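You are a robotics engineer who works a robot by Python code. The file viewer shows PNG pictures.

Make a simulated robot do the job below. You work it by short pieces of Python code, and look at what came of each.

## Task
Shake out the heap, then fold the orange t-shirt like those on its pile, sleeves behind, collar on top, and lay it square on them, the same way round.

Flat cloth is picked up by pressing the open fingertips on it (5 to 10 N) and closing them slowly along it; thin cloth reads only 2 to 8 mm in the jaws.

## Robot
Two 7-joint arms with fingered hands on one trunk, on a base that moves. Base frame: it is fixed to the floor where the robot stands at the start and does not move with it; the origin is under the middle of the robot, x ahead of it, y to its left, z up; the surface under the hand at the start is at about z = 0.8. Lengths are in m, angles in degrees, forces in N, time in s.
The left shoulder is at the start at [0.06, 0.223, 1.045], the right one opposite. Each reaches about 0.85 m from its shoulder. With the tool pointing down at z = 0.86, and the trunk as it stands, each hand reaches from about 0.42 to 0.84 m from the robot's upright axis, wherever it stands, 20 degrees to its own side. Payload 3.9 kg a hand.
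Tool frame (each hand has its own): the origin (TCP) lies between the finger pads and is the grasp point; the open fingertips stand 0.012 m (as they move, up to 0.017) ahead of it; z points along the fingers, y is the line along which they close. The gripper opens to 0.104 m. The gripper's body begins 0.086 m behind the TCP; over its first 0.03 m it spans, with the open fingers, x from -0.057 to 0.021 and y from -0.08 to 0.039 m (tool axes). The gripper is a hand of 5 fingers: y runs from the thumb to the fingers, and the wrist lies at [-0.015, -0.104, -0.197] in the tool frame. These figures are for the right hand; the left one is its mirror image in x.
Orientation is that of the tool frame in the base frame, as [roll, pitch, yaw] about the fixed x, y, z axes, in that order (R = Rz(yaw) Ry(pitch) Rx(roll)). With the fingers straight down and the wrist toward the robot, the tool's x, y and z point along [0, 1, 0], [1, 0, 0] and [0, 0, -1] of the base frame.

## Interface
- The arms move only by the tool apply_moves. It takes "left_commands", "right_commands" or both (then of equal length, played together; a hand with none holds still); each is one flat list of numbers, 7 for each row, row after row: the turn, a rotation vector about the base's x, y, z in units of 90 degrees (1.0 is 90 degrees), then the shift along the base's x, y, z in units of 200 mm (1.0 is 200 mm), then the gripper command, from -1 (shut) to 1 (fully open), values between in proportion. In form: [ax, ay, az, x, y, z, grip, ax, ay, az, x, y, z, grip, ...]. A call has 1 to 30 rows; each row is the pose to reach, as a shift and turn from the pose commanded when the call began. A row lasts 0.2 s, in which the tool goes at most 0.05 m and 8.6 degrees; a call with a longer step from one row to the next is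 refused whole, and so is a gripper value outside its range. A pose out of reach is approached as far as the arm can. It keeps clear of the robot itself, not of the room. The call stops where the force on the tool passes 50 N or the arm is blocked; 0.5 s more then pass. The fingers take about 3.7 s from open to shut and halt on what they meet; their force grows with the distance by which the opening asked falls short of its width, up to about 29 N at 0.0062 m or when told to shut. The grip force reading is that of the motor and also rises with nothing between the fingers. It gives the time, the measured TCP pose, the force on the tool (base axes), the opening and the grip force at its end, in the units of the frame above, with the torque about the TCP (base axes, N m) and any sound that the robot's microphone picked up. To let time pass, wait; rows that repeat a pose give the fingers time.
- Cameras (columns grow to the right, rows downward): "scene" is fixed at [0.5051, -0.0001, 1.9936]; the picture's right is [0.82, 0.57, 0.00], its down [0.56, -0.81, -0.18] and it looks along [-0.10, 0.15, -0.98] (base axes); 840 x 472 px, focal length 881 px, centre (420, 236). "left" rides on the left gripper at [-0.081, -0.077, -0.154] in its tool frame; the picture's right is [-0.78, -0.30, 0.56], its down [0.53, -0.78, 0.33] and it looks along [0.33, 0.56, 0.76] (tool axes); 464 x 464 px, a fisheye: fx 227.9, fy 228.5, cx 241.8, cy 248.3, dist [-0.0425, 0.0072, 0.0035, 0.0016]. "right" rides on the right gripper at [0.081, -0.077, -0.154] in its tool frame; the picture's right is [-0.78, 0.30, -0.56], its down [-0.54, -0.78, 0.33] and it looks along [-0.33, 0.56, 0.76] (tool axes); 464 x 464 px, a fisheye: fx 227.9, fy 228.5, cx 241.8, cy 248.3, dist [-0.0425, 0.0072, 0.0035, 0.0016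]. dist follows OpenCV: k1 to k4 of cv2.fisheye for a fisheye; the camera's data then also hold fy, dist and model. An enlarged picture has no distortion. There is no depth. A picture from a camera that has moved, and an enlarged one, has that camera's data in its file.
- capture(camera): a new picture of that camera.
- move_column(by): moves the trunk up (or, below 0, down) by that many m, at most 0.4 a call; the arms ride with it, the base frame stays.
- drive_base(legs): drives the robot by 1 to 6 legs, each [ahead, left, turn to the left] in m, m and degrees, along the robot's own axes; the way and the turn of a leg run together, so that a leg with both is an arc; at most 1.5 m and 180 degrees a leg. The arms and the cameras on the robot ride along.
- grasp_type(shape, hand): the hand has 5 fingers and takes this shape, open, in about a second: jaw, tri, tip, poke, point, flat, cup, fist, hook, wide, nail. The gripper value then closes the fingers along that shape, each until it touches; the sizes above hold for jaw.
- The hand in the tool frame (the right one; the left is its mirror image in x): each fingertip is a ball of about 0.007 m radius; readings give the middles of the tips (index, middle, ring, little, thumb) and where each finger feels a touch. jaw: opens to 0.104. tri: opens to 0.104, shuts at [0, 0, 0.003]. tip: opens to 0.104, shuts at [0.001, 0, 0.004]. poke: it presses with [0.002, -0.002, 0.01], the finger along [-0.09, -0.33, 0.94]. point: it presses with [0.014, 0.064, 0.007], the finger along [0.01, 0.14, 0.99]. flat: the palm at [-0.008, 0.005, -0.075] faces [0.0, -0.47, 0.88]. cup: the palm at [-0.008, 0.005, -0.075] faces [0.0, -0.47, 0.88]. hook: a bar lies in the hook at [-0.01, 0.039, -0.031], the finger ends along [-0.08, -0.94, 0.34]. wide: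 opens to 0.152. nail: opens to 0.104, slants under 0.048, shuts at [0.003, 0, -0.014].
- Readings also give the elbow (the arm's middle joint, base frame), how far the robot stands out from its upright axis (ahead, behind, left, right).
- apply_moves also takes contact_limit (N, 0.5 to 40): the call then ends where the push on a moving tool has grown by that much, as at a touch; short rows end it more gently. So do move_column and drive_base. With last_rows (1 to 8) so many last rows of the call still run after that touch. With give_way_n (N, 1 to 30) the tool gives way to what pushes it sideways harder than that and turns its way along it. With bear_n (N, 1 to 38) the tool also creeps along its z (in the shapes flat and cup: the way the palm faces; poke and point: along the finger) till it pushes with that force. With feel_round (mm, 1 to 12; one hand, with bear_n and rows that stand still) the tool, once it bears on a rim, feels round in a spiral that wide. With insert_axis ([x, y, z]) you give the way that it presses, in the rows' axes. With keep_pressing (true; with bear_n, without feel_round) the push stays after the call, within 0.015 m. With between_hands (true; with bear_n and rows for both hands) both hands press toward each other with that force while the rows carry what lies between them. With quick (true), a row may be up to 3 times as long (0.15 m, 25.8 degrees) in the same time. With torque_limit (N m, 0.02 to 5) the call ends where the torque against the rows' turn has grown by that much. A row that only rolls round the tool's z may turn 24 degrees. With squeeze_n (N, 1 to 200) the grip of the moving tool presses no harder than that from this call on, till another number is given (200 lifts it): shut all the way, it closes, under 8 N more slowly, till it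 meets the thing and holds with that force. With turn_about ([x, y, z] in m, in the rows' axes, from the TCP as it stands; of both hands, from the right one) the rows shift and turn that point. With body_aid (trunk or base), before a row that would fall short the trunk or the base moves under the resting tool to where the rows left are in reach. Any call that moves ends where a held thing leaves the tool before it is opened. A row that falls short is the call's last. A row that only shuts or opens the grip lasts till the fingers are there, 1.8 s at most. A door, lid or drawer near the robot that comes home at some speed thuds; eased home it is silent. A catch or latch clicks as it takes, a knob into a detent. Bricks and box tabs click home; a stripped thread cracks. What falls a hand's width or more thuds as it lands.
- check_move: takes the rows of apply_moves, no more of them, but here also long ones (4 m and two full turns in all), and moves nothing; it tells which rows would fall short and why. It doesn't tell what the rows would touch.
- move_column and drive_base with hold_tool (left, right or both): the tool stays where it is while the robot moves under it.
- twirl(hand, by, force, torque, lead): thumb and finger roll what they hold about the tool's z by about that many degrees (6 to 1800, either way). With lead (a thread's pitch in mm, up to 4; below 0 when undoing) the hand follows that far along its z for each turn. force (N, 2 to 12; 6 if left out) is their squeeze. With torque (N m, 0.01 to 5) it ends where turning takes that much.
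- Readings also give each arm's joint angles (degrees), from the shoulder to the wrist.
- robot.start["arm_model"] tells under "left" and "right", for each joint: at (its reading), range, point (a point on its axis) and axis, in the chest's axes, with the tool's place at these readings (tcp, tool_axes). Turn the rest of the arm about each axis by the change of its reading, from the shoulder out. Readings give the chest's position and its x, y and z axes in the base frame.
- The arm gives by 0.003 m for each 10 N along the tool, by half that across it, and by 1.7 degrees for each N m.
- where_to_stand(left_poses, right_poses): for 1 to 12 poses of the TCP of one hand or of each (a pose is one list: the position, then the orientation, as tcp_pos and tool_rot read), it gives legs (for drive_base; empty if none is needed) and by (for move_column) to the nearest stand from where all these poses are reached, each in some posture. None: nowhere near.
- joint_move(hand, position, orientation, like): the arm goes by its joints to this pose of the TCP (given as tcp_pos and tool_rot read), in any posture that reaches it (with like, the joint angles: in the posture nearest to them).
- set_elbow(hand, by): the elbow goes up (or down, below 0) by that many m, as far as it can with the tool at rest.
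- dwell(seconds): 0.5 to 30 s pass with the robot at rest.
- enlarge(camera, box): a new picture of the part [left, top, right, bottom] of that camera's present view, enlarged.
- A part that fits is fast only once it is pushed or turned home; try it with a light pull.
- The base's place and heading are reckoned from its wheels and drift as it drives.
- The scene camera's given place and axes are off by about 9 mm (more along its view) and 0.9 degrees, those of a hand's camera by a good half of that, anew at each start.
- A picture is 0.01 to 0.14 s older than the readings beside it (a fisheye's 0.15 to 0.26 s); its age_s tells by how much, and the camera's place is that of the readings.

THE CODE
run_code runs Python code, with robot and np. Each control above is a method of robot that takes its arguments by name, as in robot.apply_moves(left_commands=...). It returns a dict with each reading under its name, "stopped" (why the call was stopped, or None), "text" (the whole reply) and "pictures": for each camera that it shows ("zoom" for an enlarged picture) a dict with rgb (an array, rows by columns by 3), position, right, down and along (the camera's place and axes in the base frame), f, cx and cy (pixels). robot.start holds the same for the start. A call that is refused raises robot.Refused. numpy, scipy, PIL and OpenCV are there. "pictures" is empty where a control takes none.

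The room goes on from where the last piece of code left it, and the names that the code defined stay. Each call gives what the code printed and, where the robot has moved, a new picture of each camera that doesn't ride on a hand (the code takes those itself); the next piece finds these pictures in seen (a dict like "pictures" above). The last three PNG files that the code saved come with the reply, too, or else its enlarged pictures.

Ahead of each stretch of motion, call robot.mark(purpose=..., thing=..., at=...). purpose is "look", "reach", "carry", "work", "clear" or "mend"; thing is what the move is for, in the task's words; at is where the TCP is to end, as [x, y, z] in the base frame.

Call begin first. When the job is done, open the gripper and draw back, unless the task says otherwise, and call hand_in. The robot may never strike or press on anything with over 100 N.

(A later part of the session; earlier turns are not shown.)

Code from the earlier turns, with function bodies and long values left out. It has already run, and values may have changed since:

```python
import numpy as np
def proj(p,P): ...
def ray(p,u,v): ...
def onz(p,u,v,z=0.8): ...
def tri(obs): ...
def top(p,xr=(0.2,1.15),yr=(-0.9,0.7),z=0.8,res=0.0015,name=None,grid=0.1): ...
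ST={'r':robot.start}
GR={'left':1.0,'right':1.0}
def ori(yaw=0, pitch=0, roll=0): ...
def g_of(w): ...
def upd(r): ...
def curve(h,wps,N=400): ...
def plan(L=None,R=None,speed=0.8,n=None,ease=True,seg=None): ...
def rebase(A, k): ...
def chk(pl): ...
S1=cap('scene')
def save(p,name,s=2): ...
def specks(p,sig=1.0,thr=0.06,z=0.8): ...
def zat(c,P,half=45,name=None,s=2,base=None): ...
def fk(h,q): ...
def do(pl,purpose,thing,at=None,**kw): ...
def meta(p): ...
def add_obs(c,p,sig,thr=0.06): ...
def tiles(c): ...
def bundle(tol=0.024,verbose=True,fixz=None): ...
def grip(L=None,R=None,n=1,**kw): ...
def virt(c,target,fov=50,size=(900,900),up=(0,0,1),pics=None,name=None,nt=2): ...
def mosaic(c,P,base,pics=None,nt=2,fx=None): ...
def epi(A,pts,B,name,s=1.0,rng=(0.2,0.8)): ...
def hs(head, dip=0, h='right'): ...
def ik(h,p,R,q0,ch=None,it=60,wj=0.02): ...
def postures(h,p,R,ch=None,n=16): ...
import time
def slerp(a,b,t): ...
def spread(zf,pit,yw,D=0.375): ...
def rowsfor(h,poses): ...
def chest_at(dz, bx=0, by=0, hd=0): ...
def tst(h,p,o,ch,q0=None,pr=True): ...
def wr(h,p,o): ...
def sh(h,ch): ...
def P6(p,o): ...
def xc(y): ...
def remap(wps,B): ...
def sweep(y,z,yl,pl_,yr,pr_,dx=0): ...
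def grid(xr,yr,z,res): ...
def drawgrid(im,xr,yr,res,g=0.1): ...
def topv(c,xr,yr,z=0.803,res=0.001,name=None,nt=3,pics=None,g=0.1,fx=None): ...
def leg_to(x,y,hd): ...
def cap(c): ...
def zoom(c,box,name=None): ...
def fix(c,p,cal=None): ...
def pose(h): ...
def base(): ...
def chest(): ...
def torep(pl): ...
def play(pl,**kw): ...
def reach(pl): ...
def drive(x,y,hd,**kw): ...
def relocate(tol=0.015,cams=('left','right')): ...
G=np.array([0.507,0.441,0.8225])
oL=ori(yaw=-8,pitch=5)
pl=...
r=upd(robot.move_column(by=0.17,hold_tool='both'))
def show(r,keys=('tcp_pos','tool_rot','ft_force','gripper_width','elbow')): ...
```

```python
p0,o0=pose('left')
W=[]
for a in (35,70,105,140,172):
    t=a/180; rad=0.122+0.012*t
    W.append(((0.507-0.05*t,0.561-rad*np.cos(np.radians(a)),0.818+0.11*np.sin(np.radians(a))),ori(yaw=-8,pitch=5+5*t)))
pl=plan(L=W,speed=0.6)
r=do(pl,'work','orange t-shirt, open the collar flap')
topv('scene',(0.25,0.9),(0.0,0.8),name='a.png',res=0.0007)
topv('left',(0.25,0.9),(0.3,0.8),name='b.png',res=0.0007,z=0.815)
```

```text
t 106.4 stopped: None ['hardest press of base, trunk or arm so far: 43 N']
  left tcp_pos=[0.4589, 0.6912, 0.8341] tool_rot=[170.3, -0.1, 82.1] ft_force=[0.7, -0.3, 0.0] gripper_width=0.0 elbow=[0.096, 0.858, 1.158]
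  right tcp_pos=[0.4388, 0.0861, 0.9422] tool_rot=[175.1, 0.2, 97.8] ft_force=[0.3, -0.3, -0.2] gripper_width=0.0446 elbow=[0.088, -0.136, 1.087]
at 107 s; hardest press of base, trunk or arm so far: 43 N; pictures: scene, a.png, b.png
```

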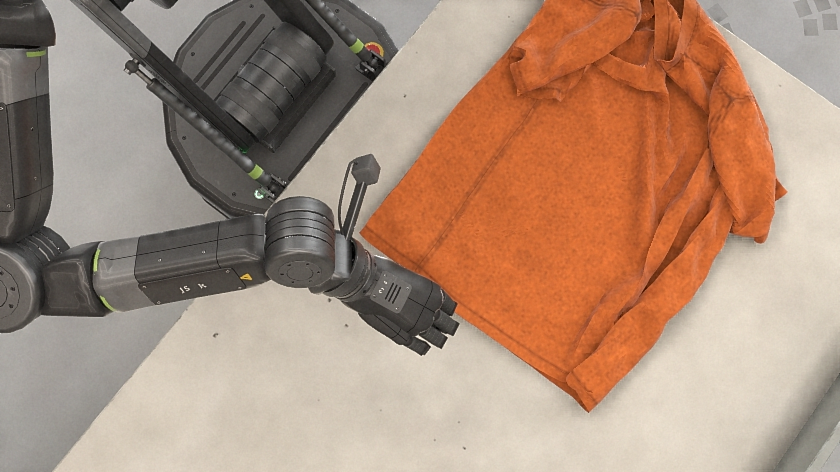

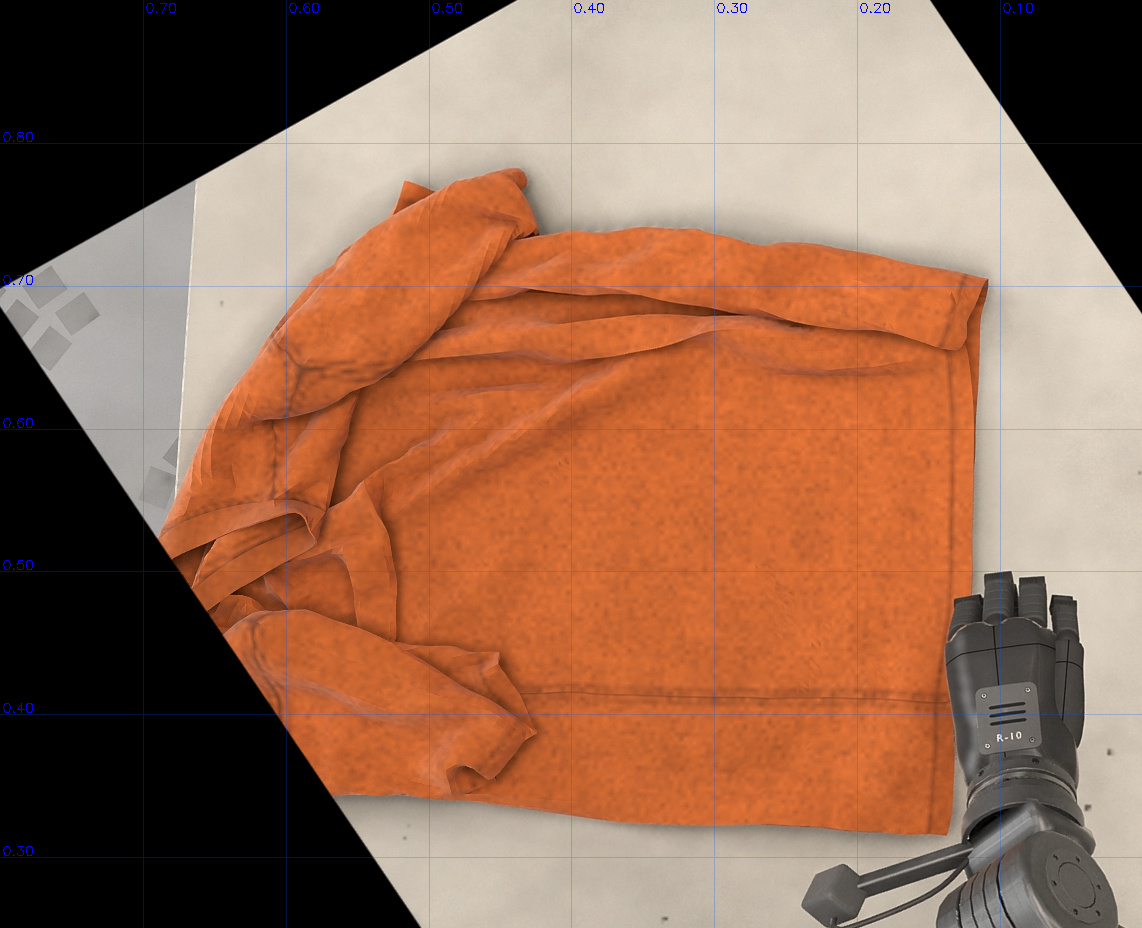

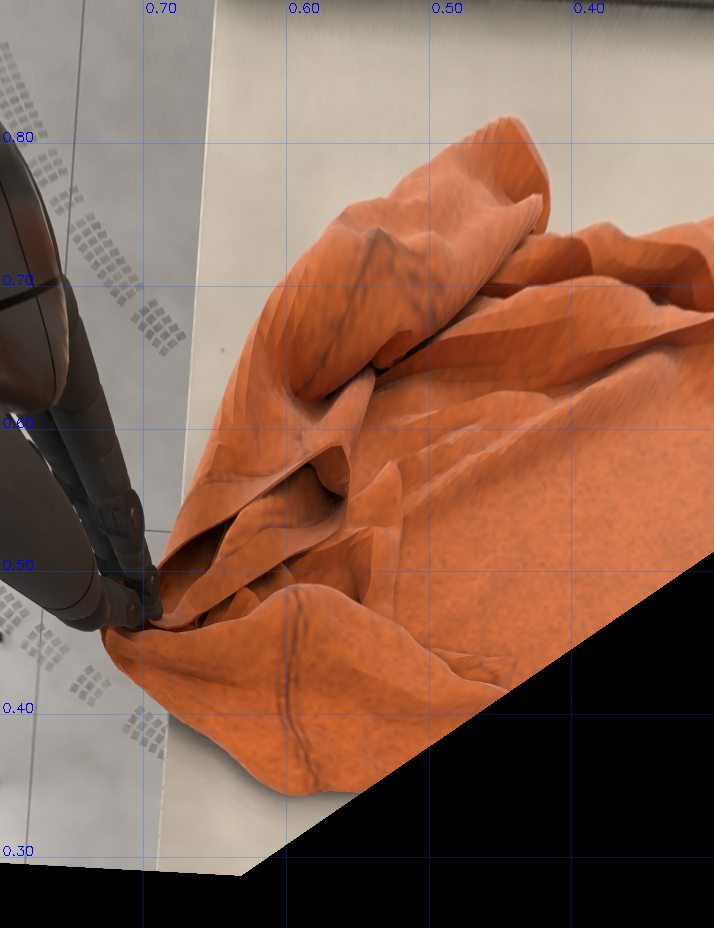

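```python
VA=virt('left',(0.55,0.61,0.83),fov=62,size=(1100,900),name='a.png',nt=2)
topv('scene',(0.40,0.74),(0.46,0.72),name='b.png',res=0.0003,z=0.83,nt=2,g=0.05); SA=mosaic.last
VB=virt('right',(0.53,0.60,0.83),fov=40,size=(1100,600),name='c.png',nt=2)
```

```text
at 107 s; hardest press of base, trunk or arm so far: 43 N; pictures: a.png, b.png, c.png
```

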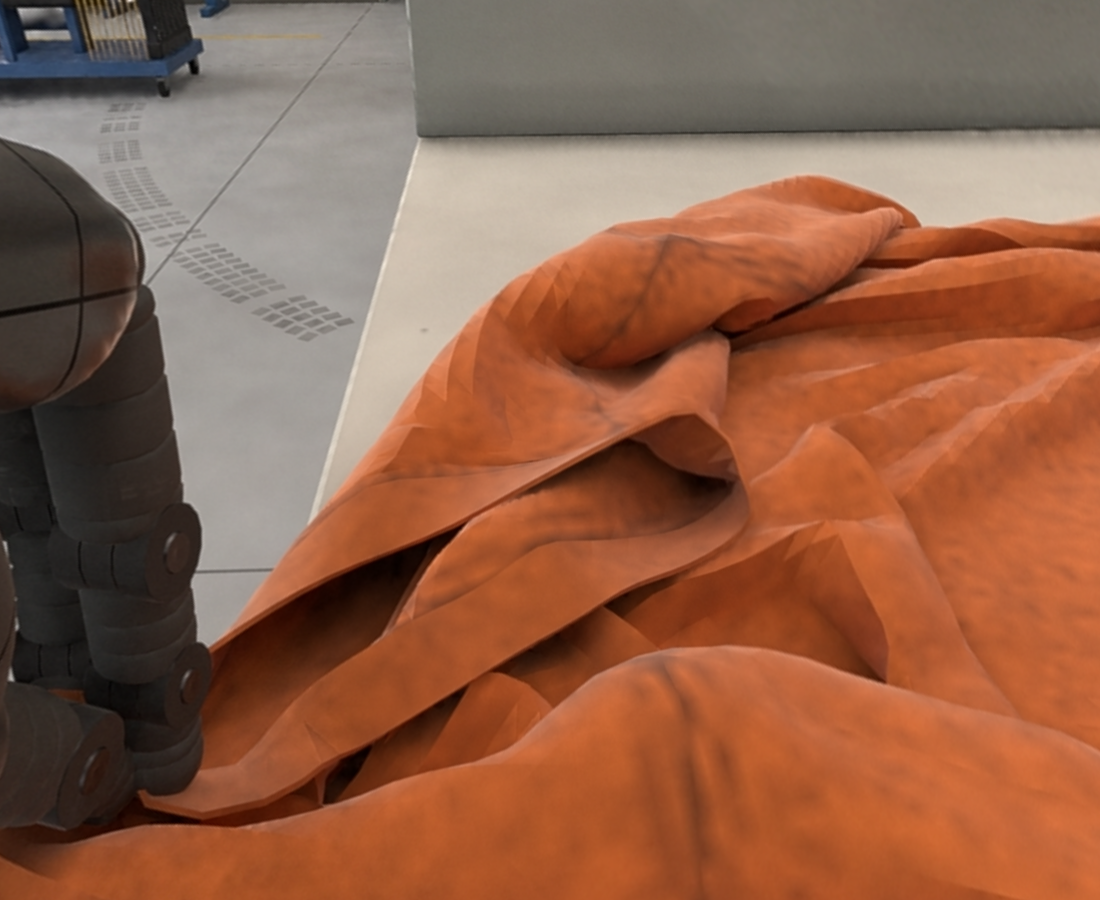

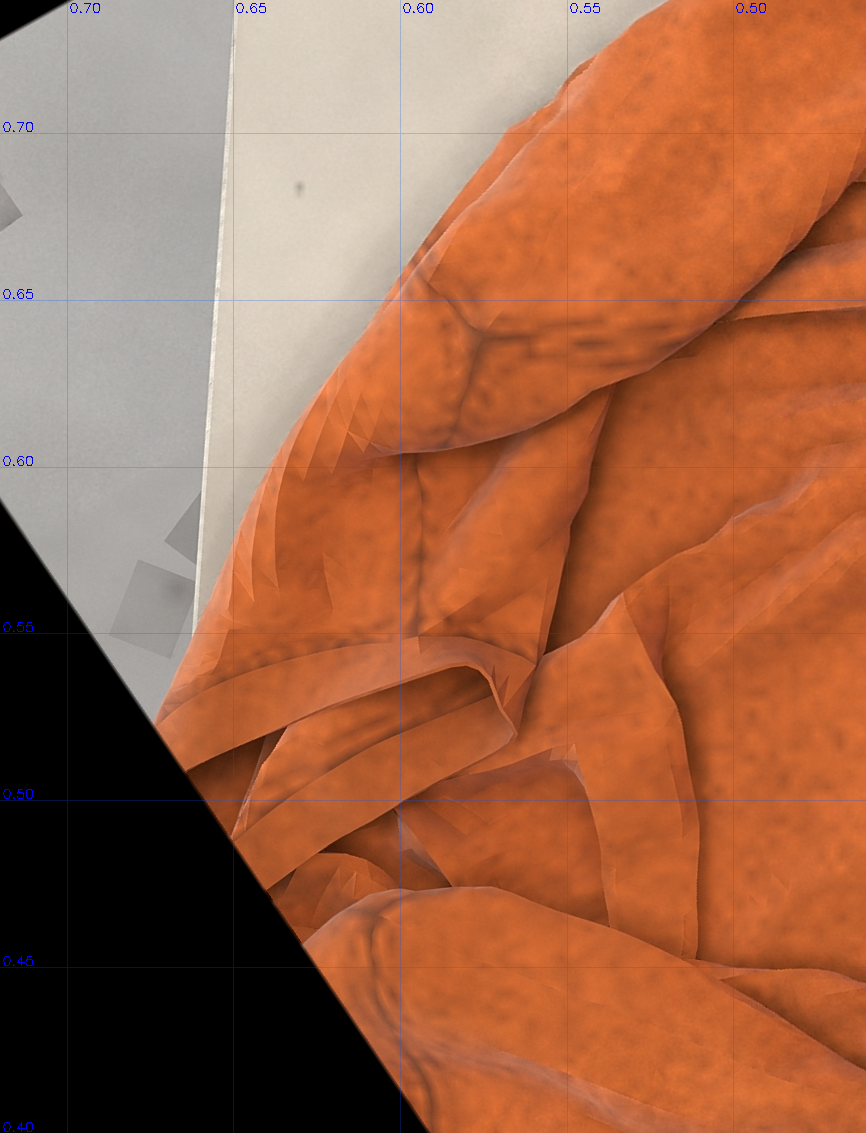

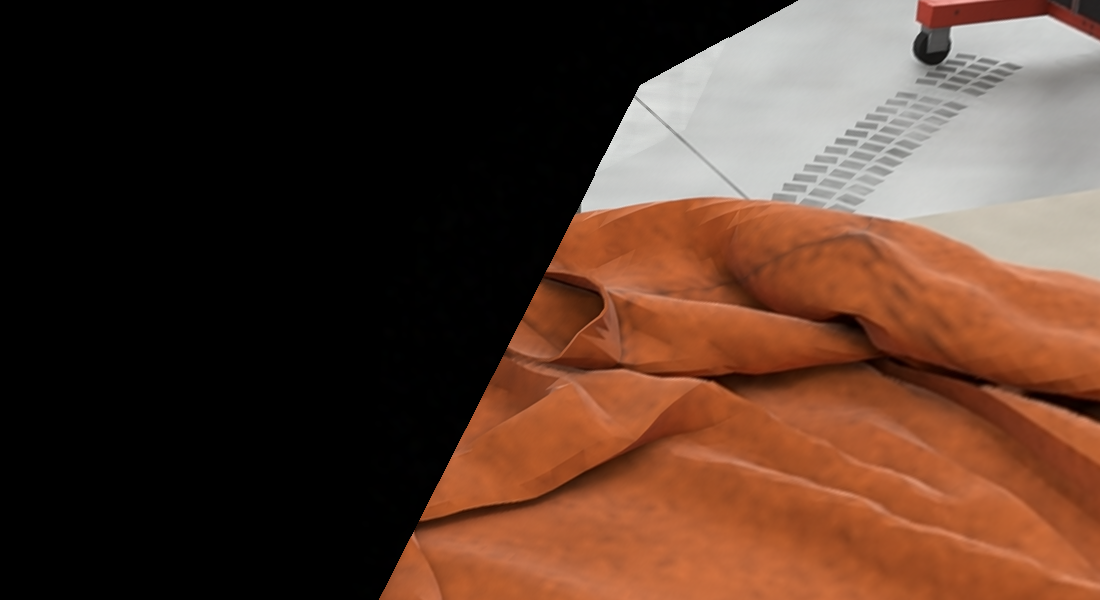

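```python
p0,o0=pose('left')
robot.mark(purpose='clear',thing='orange t-shirt, collar',at=[0.50,0.65,0.94])
r=grip(L=g_of(0.036),quiet=True)
pl=plan(L=[(p0+[0,0.0,0.055],o0),((0.51,0.64,0.94),ori(yaw=-72,pitch=8))],speed=0.7)
r=do(pl,'reach','orange t-shirt, right shoulder seam')
topv('scene',(0.30,0.80),(0.36,0.76),name='b.png',res=0.0005,z=0.83,nt=2,g=0.05)
save(cap('left'),'a.png')
```

```text
t 112.3 stopped: None ['hardest press of base, trunk or arm so far: 43 N']
  left tcp_pos=[0.5103, 0.6378, 0.9403] tool_rot=[171.7, 0.0, 17.6] ft_force=[-0.3, -0.3, 0.1] gripper_width=0.0363 elbow=[0.187, 0.802, 1.173]
  right tcp_pos=[0.4388, 0.0862, 0.9419] tool_rot=[175.1, 0.1, 97.9] ft_force=[0.2, -0.4, 0.0] gripper_width=0.0446 elbow=[0.088, -0.136, 1.087]
at 112 s; hardest press of base, trunk or arm so far: 43 N; pictures: scene, b.png, a.png
```

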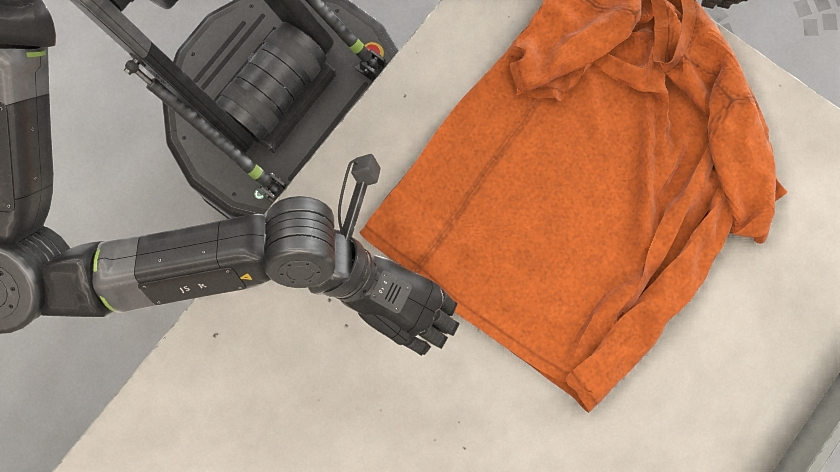

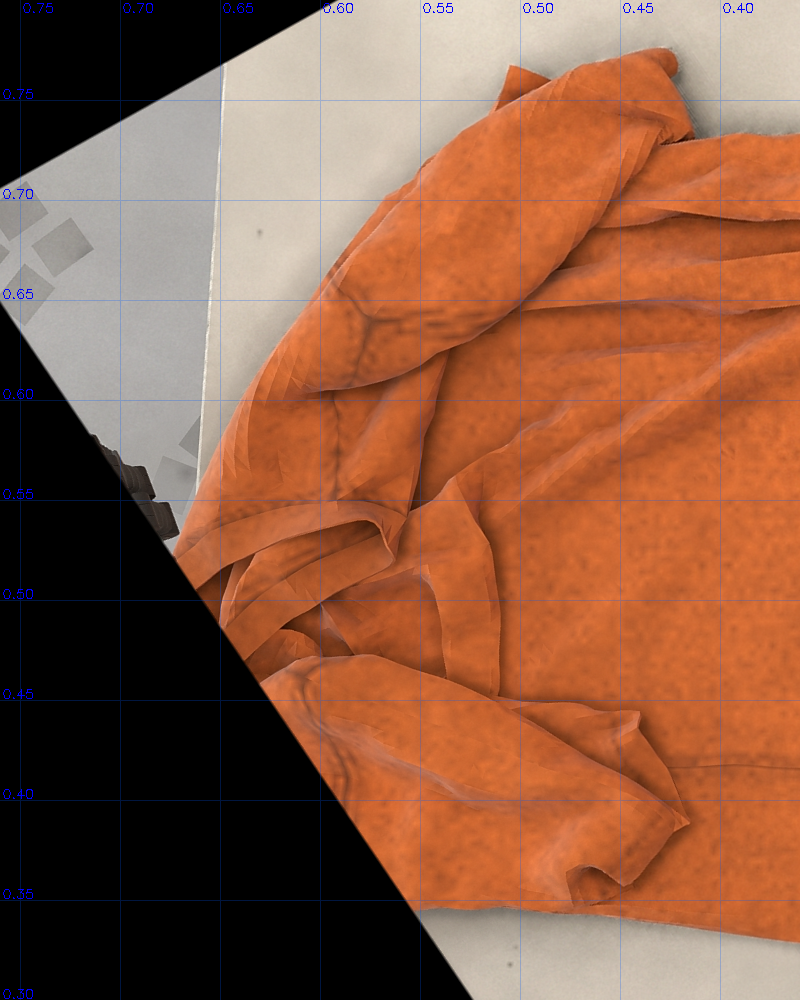

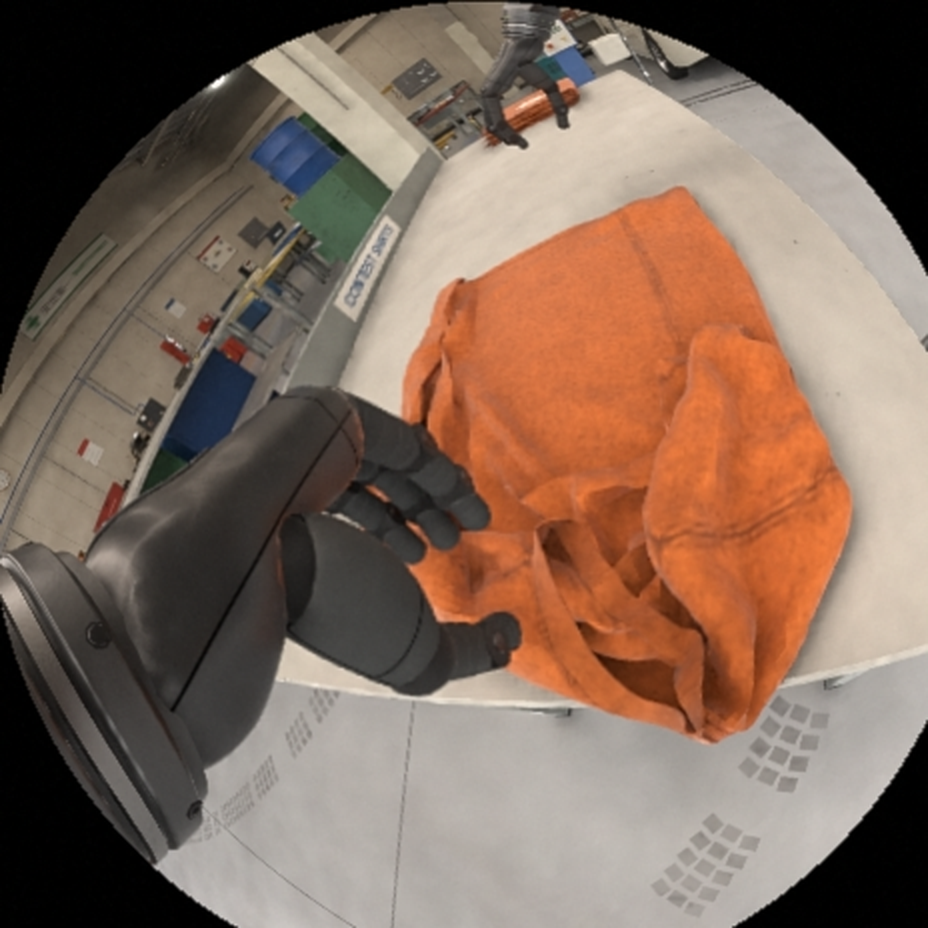

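```python
VC=virt('left',(0.56,0.60,0.83),fov=36,size=(900,900),name='a.png',nt=1)
S=fix('scene',S1)
def sray(x,y,z):
    u,v=proj(S,np.array([x,y,z])); return (S,u,v)
for nm,o in [('collar base',[sray(0.549,0.5955,0.83),(VA,612,425)]),('seam end',[sray(0.604,0.595,0.83),(VA,572,372)]),('junction',[sray(0.640,0.576,0.83),(VA,668,238)]),('junction B',[sray(0.640,0.576,0.83),(VB,868,236)]),('back fold',[sray(0.622,0.537,0.83),(VA,728,335)])]:
    print(nm,*tri(o))
```

```text
collar base [0.54923021 0.59318591 0.83641184] [0.0009641476005556188, 0.0009641476005555441]
seam end [0.60433665 0.597727   0.82312664] [0.0007638082118645642, 0.0007638082118647323]
junction [0.63666743 0.56263959 0.85391689] [0.0014233154317418407, 0.0014233154317417342]
junction B [0.63813404 0.5641367  0.85235342] [0.0009793289464097414, 0.000979328946409619]
back fold [0.62310599 0.54093222 0.8228276 ] [0.0006379152198236243, 0.0006379152198237979]
at 112 s; hardest press of base, trunk or arm so far: 43 N; pictures: a.png
```

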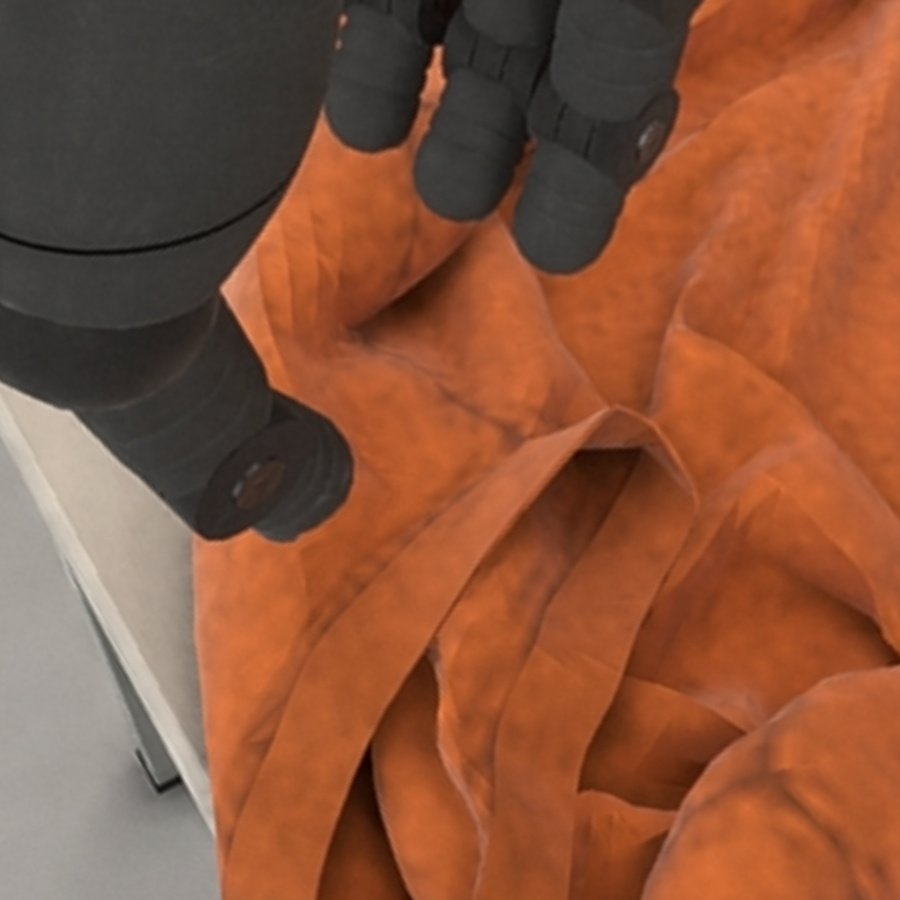

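```python
VD=virt('left',(0.46,0.61,0.84),fov=42,size=(1000,1000),name='a.png',nt=2)
topv('scene',(0.40,0.52),(0.54,0.68),name='b.png',res=0.0002,z=0.85,nt=1,g=0.02)
```

```text
at 112 s; hardest press of base, trunk or arm so far: 43 N; pictures: a.png, b.png
```

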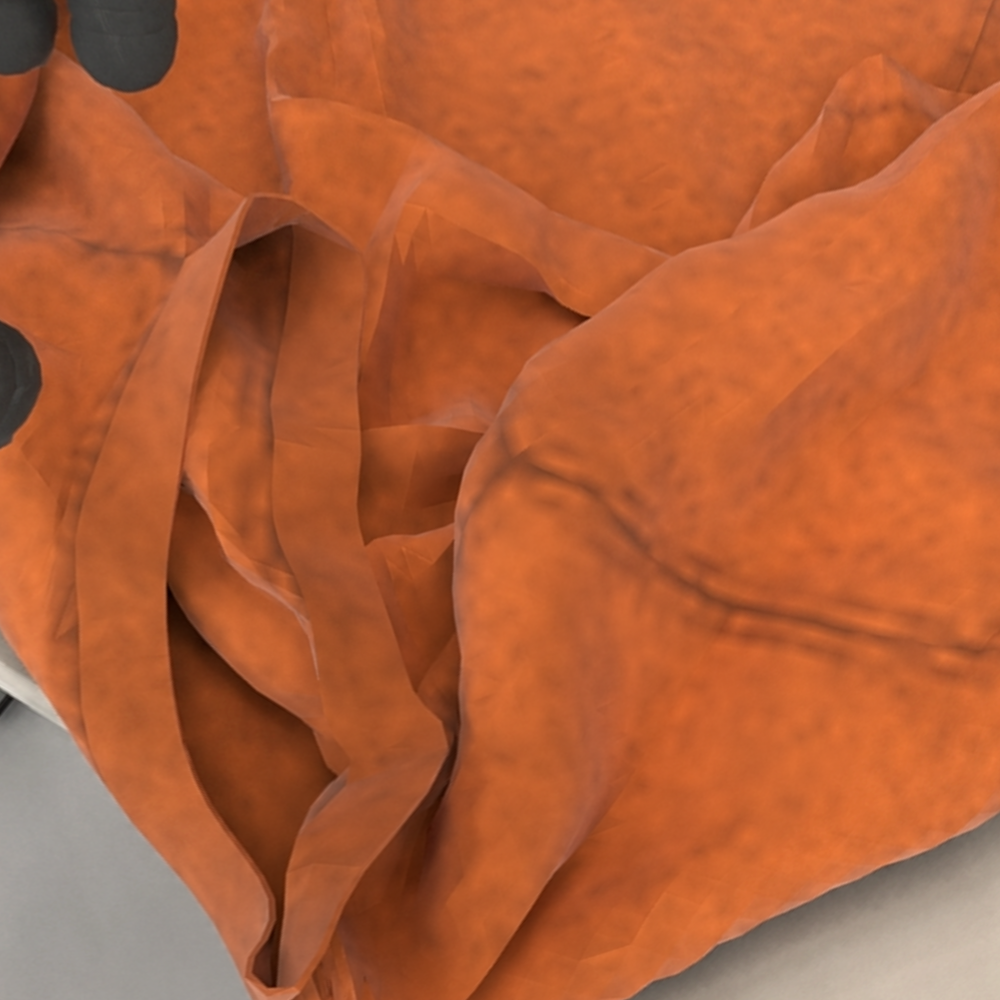

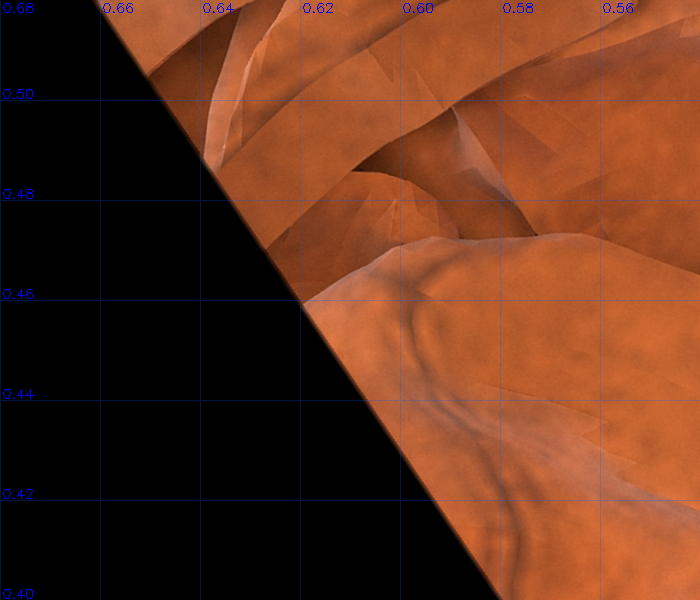

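```python
for nm,o in [('junction',[sray(0.463,0.598,0.85),(VD,515,458),(VA,662,660)]),('front seam',[sray(0.4345,0.587,0.85),(VD,660,568)]),('under fold',[sray(0.486,0.609,0.85),(VD,365,543)]),('under fold2',[sray(0.4985,0.59,0.85),(VD,362,430)]),('band',[(VD,447,735),(VA,327,765)]),('sleeve edge',[sray(0.473,0.565,0.85),(VD,527,362)])]:
    print(nm,*tri(o))
JN=tri([sray(0.463,0.598,0.85),(VD,515,458),(VA,662,660)])[0]
JF=tri([sray(0.640,0.576,0.83),(VA,668,238),(VB,868,236)])[0]
for bx,by in [(0.0,0.38),(0.0,0.40),(-0.01,0.42)]:
    ch=chest(); b,_=base(); ch=(ch[0]+[bx-b[0],by-b[1],0],ch[1]); print(bx,by)
    for yw,pt in [(15,5),(30,5)]: tst('right',JN+[-0.006,0,-0.012],ori(yaw=yw,pitch=pt),ch); print(np.linalg.norm(wr('right',JN,ori(yaw=yw,pitch=pt))-sh('right',ch)))
    for yw,pt in [(-60,15),(-80,10)]: tst('left',JF+[0,0,-0.012],ori(yaw=yw,pitch=pt),ch); print(np.linalg.norm(wr('left',JF,ori(yaw=yw,pitch=pt))-sh('left',ch)))
d=ray(VC,160,785); print('leg foot',VC['position']+d*(0-VC['position'][2])/d[2])
Lx=fix('left',cap('left')); print([np.round(onz(Lx,u/2,v/2,0.0),2) for u,v in [(568,712),(832,684)]])
```

```text
junction [0.4619032  0.6010474  0.84334751] [0.000979499870876153, 0.0012969209381406576, 0.0010741164407852431]
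front seam [0.43007218 0.60138326 0.82133665] [0.0027195498469490143, 0.0027195498469488517]
under fold [0.4850931  0.62399952 0.82153616] [0.0005150723151591329, 0.0005150723151591441]
under fold2 [0.49776284 0.60255174 0.82517007] [0.0006961465948361679, 0.0006961465948360933]
band [0.44708909 0.65649605 0.84234712] [0.0003644003805268754, 0.000364400380526829]
sleeve edge [0.47207733 0.57435799 0.83084225] [0.0004442666698980333, 0.0004442666698980003]
0.0 0.38
right [0.46 0.6  0.83] OK  [ 53. -19. -85.  59.  12. -67.  69.] 0.0 0.0 [0.25 0.27 1.05]
0.5679661497549867
right [0.46 0.6  0.83] OK  [ 54. -14. -84.  63.  19. -58.  54.] 0.0 0.0 [0.26 0.24 1.05]
0.5590529380321012
left [0.64 0.56 0.84] OK  [ 57.  28. -57.  39. 112. -52. -76.] 0.0 0.0 [0.28 0.73 1.08]
0.603129235864229
left [0.64 0.56 0.84] BAD [ 66.  20. -63.  20. 115. -70. -94.] 0.023 0.8 [0.31 0.68 1.11]
0.6484975404661585
0.0 0.4
right [0.46 0.6  0.83] OK  [ 52. -15. -84.  64.  11. -69.  69.] 0.0 0.0 [0.25 0.27 1.04]
0.5541255699539057
right [0.46 0.6  0.83] OK  [ 53. -10. -84.  68.  19. -59.  54.] 0.0 0.0 [0.26 0.24 1.05]
0.5459990679001924
left [0.64 0.56 0.84] OK  [ 58.  27. -59.  41. 111. -50. -73.] 0.0 0.0 [0.28 0.74 1.08]
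0.6001868287033001
left [0.64 0.56 0.84] BAD [ 66.  18. -63.  20. 114. -69. -93.] 0.02 0.7 [0.32 0.69 1.11]
0.6458082275463786
-0.01 0.42
right [0.46 0.6  0.83] OK  [ 52. -11. -83.  67.  12. -68.  67.] 0.0 0.0 [0.24 0.27 1.04]
0.5471825238355171
right [0.46 0.6  0.83] OK  [ 53.  -7. -83.  70.  20. -58.  52.] 0.0 0.0 [0.25 0.24 1.04]
0.5402660506615864
left [0.64 0.56 0.84] OK  [ 59.  23. -59.  36. 111. -49. -74.] 0.0 0.0 [0.28 0.74 1.08]
0.6071673192302034
left [0.64 0.56 0.84] BAD [  70.    9.  -63.    3.  116.  -72. -100.] 0.025 0.5 [0.32 0.66 1.13]
0.6531704280943031
leg foot [0.93186659 0.62611252 0.        ]
[array([0.93, 0.62, 0.  ]), array([0.28, 0.67, 0.  ])]
at 112 s; hardest press of base, trunk or arm so far: 43 N; pictures: none, as the robot has not moved
```

```python
robot.mark(purpose='reach',thing='orange t-shirt, right shoulder',at=[0.637,0.566,0.838])
r=drive(0.0,0.38,-3.0)
relocate()
GF=np.array([0.634,0.567,0.839]); oL=ori(yaw=-62,pitch=12)
pl=plan(L=[(GF+[-0.008,0.015,0.06],oL,g_of(0.042)),(GF,oL,g_of(0.042))],speed=0.5)
r=do(pl,'reach','orange t-shirt, right shoulder',at=GF)
V1=virt('left',GF,fov=40,size=(800,800),name='a.png',nt=1)
V2=virt('right',GF,fov=22,size=(800,800),name='b.png',nt=1)
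```

```text
t 113.9 stopped: None ['hardest press of base, trunk or arm so far: 43 N']
  left tcp_pos=[0.5645, 0.6714, 0.9401] tool_rot=[171.7, 0.3, 17.5] ft_force=[0.2, 0.5, -0.2] gripper_width=0.0363 elbow=[0.241, 0.837, 1.173]
  right tcp_pos=[0.4909, 0.1201, 0.9419] tool_rot=[175.1, 0.2, 97.6] ft_force=[0.5, -0.2, -0.4] gripper_width=0.0446 elbow=[0.139, -0.101, 1.087]
[-0.0038, 0.3794, -3.0]
matched 15 of 15 spread [0.24 0.59] shift mm [2.4 2.3] deg -0.08 rms mm 0.88
t 117.2 stopped: None ['hardest press of base, trunk or arm so far: 43 N']
  left tcp_pos=[0.6307, 0.5632, 0.8395] tool_rot=[168.1, 0.1, 27.7] ft_force=[0.4, 0.2, 0.0] gripper_width=0.0409 elbow=[0.292, 0.739, 1.11]
  right tcp_pos=[0.4903, 0.1186, 0.9417] tool_rot=[175.1, 0.1, 97.6] ft_force=[0.3, -0.2, -0.4] gripper_width=0.0446 elbow=[0.138, -0.101, 1.087]
at 117 s; hardest press of base, trunk or arm so far: 43 N; pictures: scene, a.png, b.png
```

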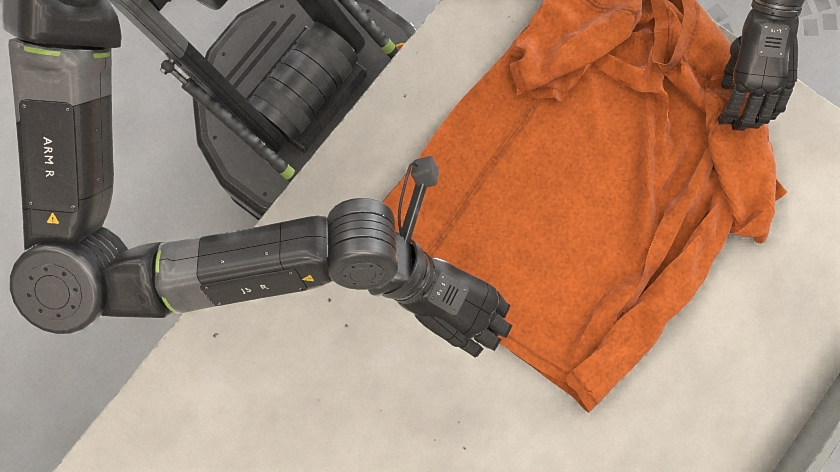

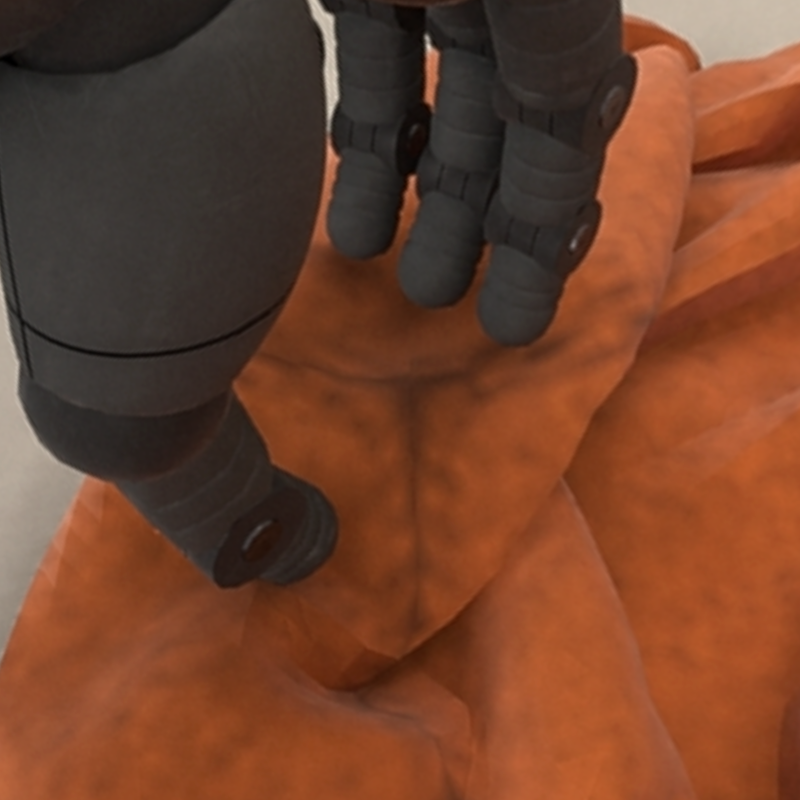

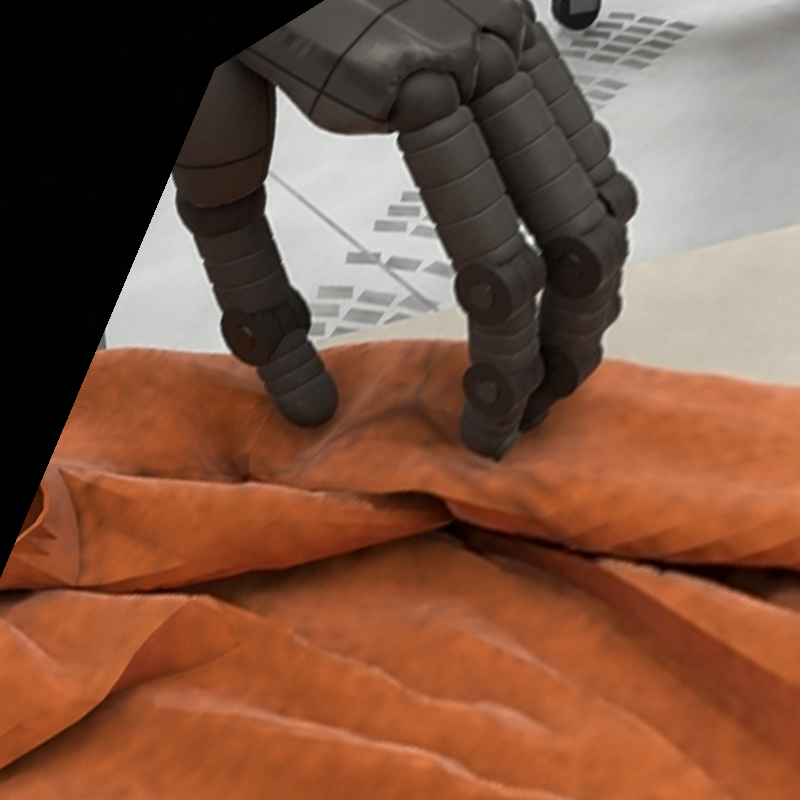

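```python
def pinch(hs_,n=5,dz=-0.004,shift=None,**kw):
    pl={}
    for h in hs_:
        A=np.zeros((n+1,7)); A[:,6]=np.r_[np.linspace(GR[h],-1,n+1)[1:],-1]; A[:,5]=np.minimum(1,np.arange(1,n+2)/2)*dz/0.2
        if shift is not None and h in shift: A[:,3:6]+=np.r_[np.linspace(0,1,n+1)[1:],1][:,None]*np.array(shift[h])/0.2
        pl[h]=A
    r=play(pl,**kw)
    for h in hs_: print(h,r[h+'_finger_force'],r.get(h+'_touch'),r[h+'_fingertips'])
    return r
r=pinch(['left'])
V1=virt('left',GF,fov=40,size=(800,800),name='a.png',nt=1)
V2=virt('right',GF,fov=22,size=(800,800),name='b.png',nt=1)
```

```text
t 118.6 stopped: stopped in row 4 (left hand): the held thing left the tool; the commanded pose is now the measured one ['hardest press of base, trunk or arm so far: 43 N']
  left tcp_pos=[0.6302, 0.5628, 0.8352] tool_rot=[168.1, 0.1, 27.7] ft_force=[0.4, 0.2, 0.1] gripper_width=0.0084 elbow=[0.292, 0.736, 1.108]
  right tcp_pos=[0.4903, 0.1187, 0.9417] tool_rot=[175.1, 0.1, 97.6] ft_force=[0.4, -0.4, -0.3] gripper_width=0.0446 elbow=[0.138, -0.101, 1.087]
left 0.1 None [[-0.005, 0.0111, 0.0029], [0.0101, 0.0096, 0.0019], [0.0288, 0.0098, -0.0003], [0.0416, 0.0126, -0.0117], [-0.0009, 0.0033, -0.0036]]
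at 119 s; hardest press of base, trunk or arm so far: 43 N; pictures: scene, a.png, b.png
```

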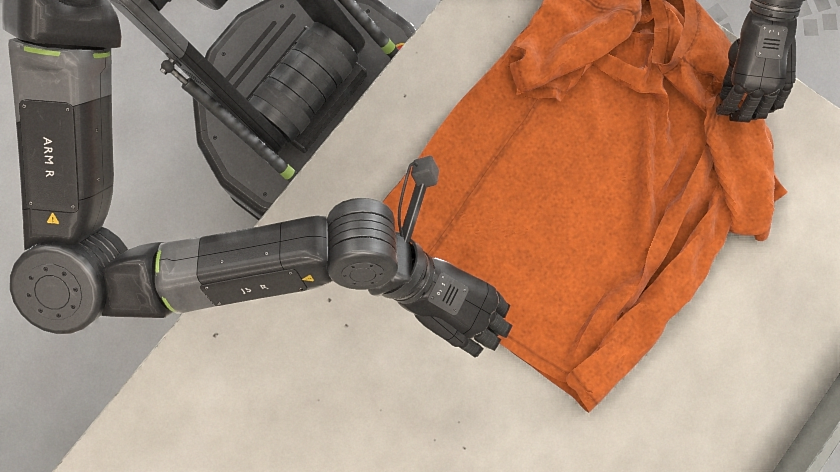

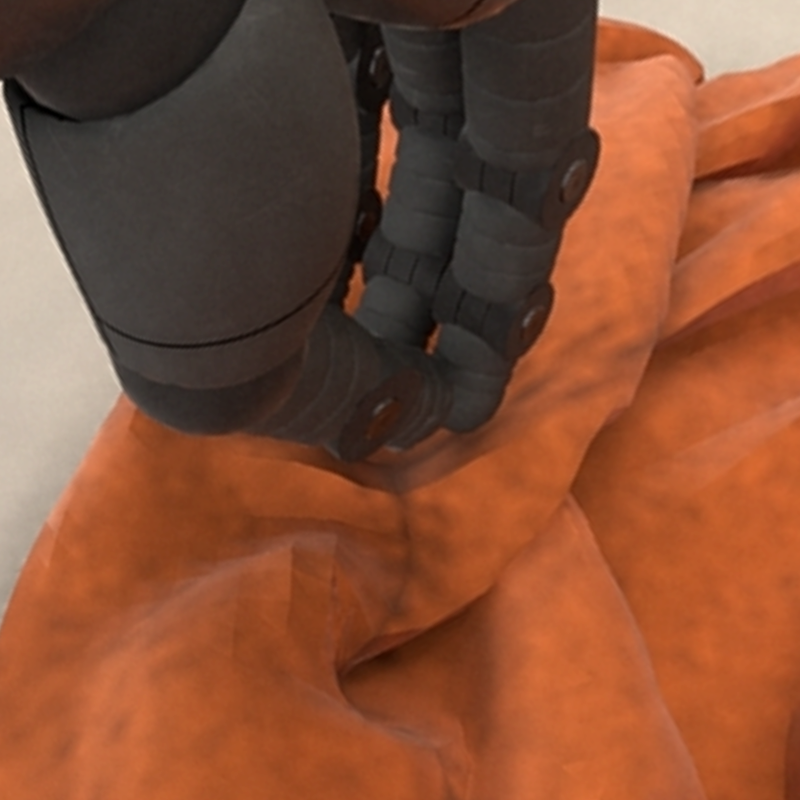

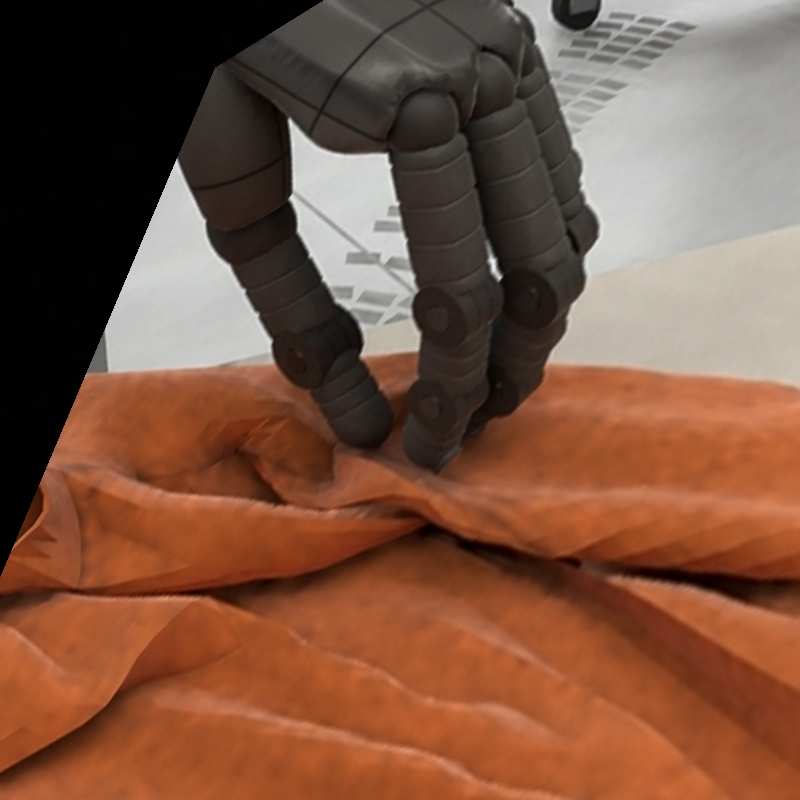

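```python
GR['left']=g_of(0.0084)
p0,o0=pose('left')
pl=plan(L=[(p0+[0,0.003,0.025],o0,g_of(0.012)),(p0+[-0.012,0.025,0.065],ori(yaw=-58,pitch=20),g_of(0.06))],speed=0.4)
r=do(pl,'mend','orange t-shirt, right shoulder')
time.sleep(0.5)
V1=virt('left',GF,fov=40,size=(900,900),name='a.png',nt=1)
V2=virt('right',GF,fov=22,size=(900,700),name='b.png',nt=1)
topv('scene',(0.52,0.74),(0.48,0.70),name='c.png',res=0.0003,z=0.84,nt=1,g=0.02)
```

```text
t 121.4 stopped: None ['hardest press of base, trunk or arm so far: 43 N']
  left tcp_pos=[0.6177, 0.5879, 0.9] tool_rot=[160.1, -0.1, 32.0] ft_force=[0.4, -0.2, 0.1] gripper_width=0.0595 elbow=[0.254, 0.803, 1.122]
  right tcp_pos=[0.4903, 0.1191, 0.9419] tool_rot=[175.1, 0.1, 97.6] ft_force=[0.1, -0.3, -0.3] gripper_width=0.0446 elbow=[0.139, -0.101, 1.087]
at 121 s; hardest press of base, trunk or arm so far: 43 N; pictures: scene, a.png, b.png, c.png
```

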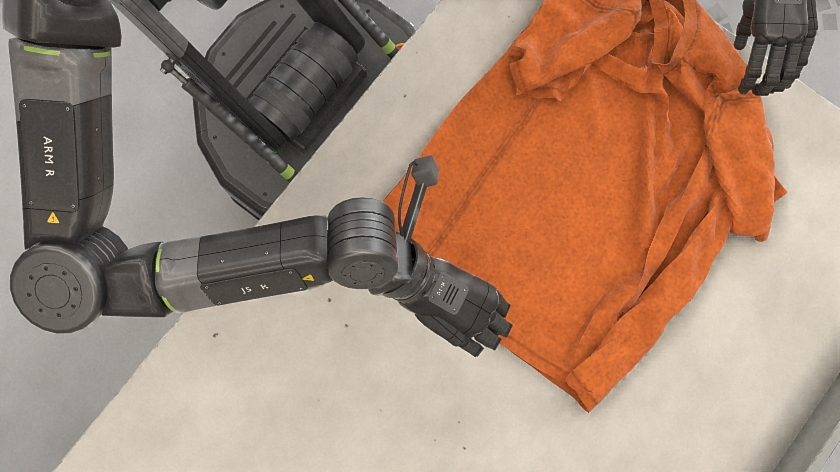

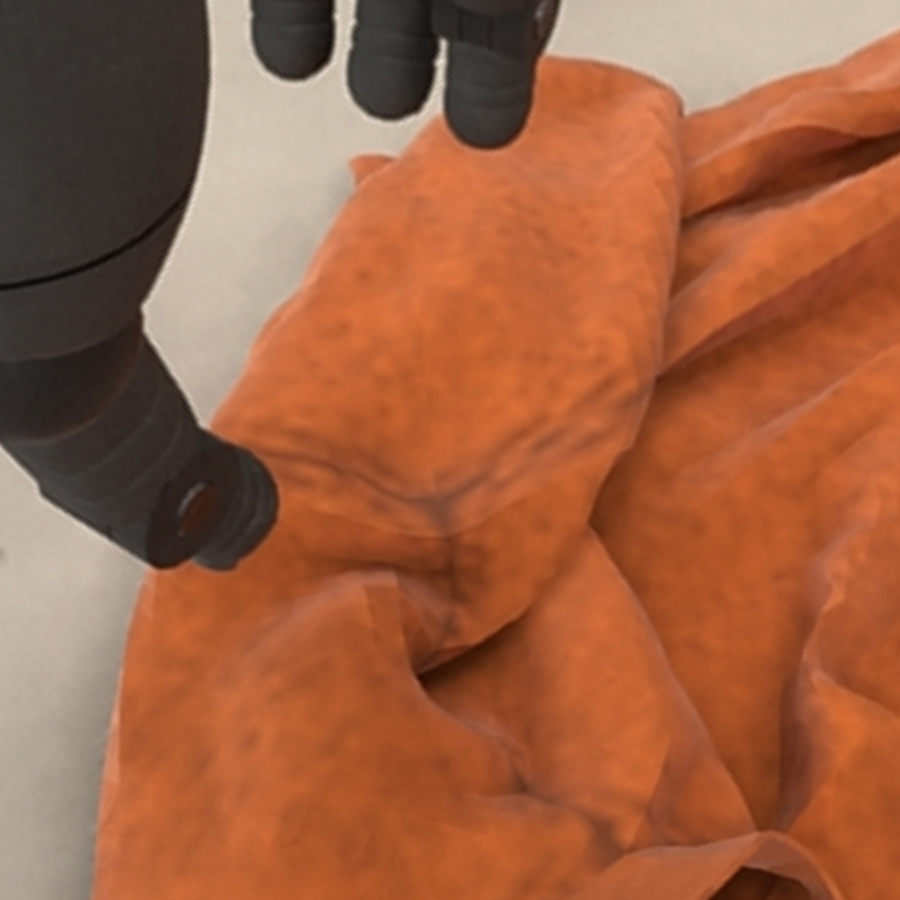

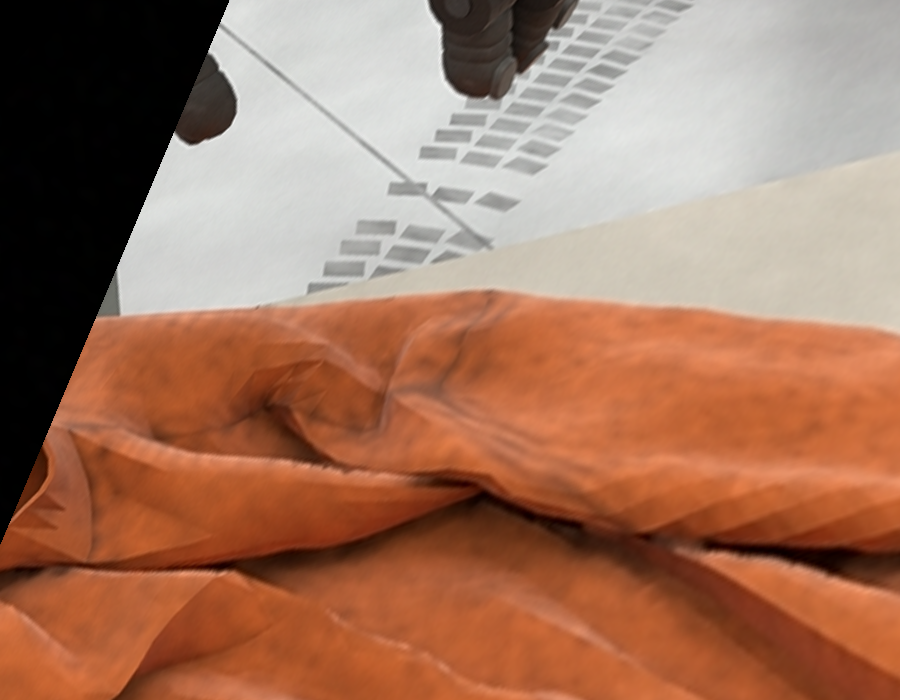

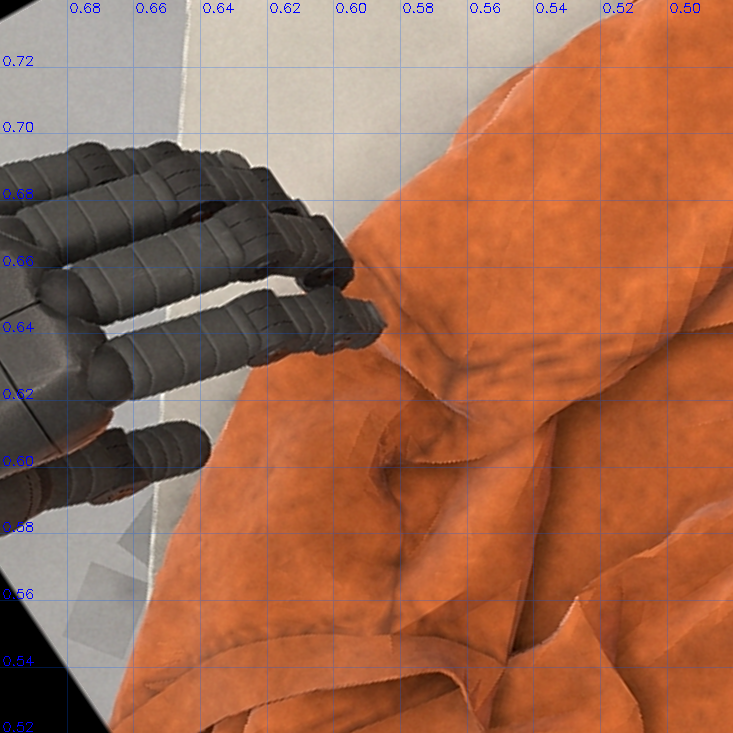

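```python
T=np.array([0.535,0.575,0.84])
V1=virt('left',T,fov=30,size=(800,800),name='a.png',nt=1)
V2=virt('right',T,fov=14,size=(800,700),name='b.png',nt=1)
topv('scene',(0.48,0.58),(0.53,0.65),name='c.png',res=0.00015,z=0.84,nt=1,g=0.02)
```

```text
at 121 s; hardest press of base, trunk or arm so far: 43 N; pictures: a.png, b.png, c.png
```

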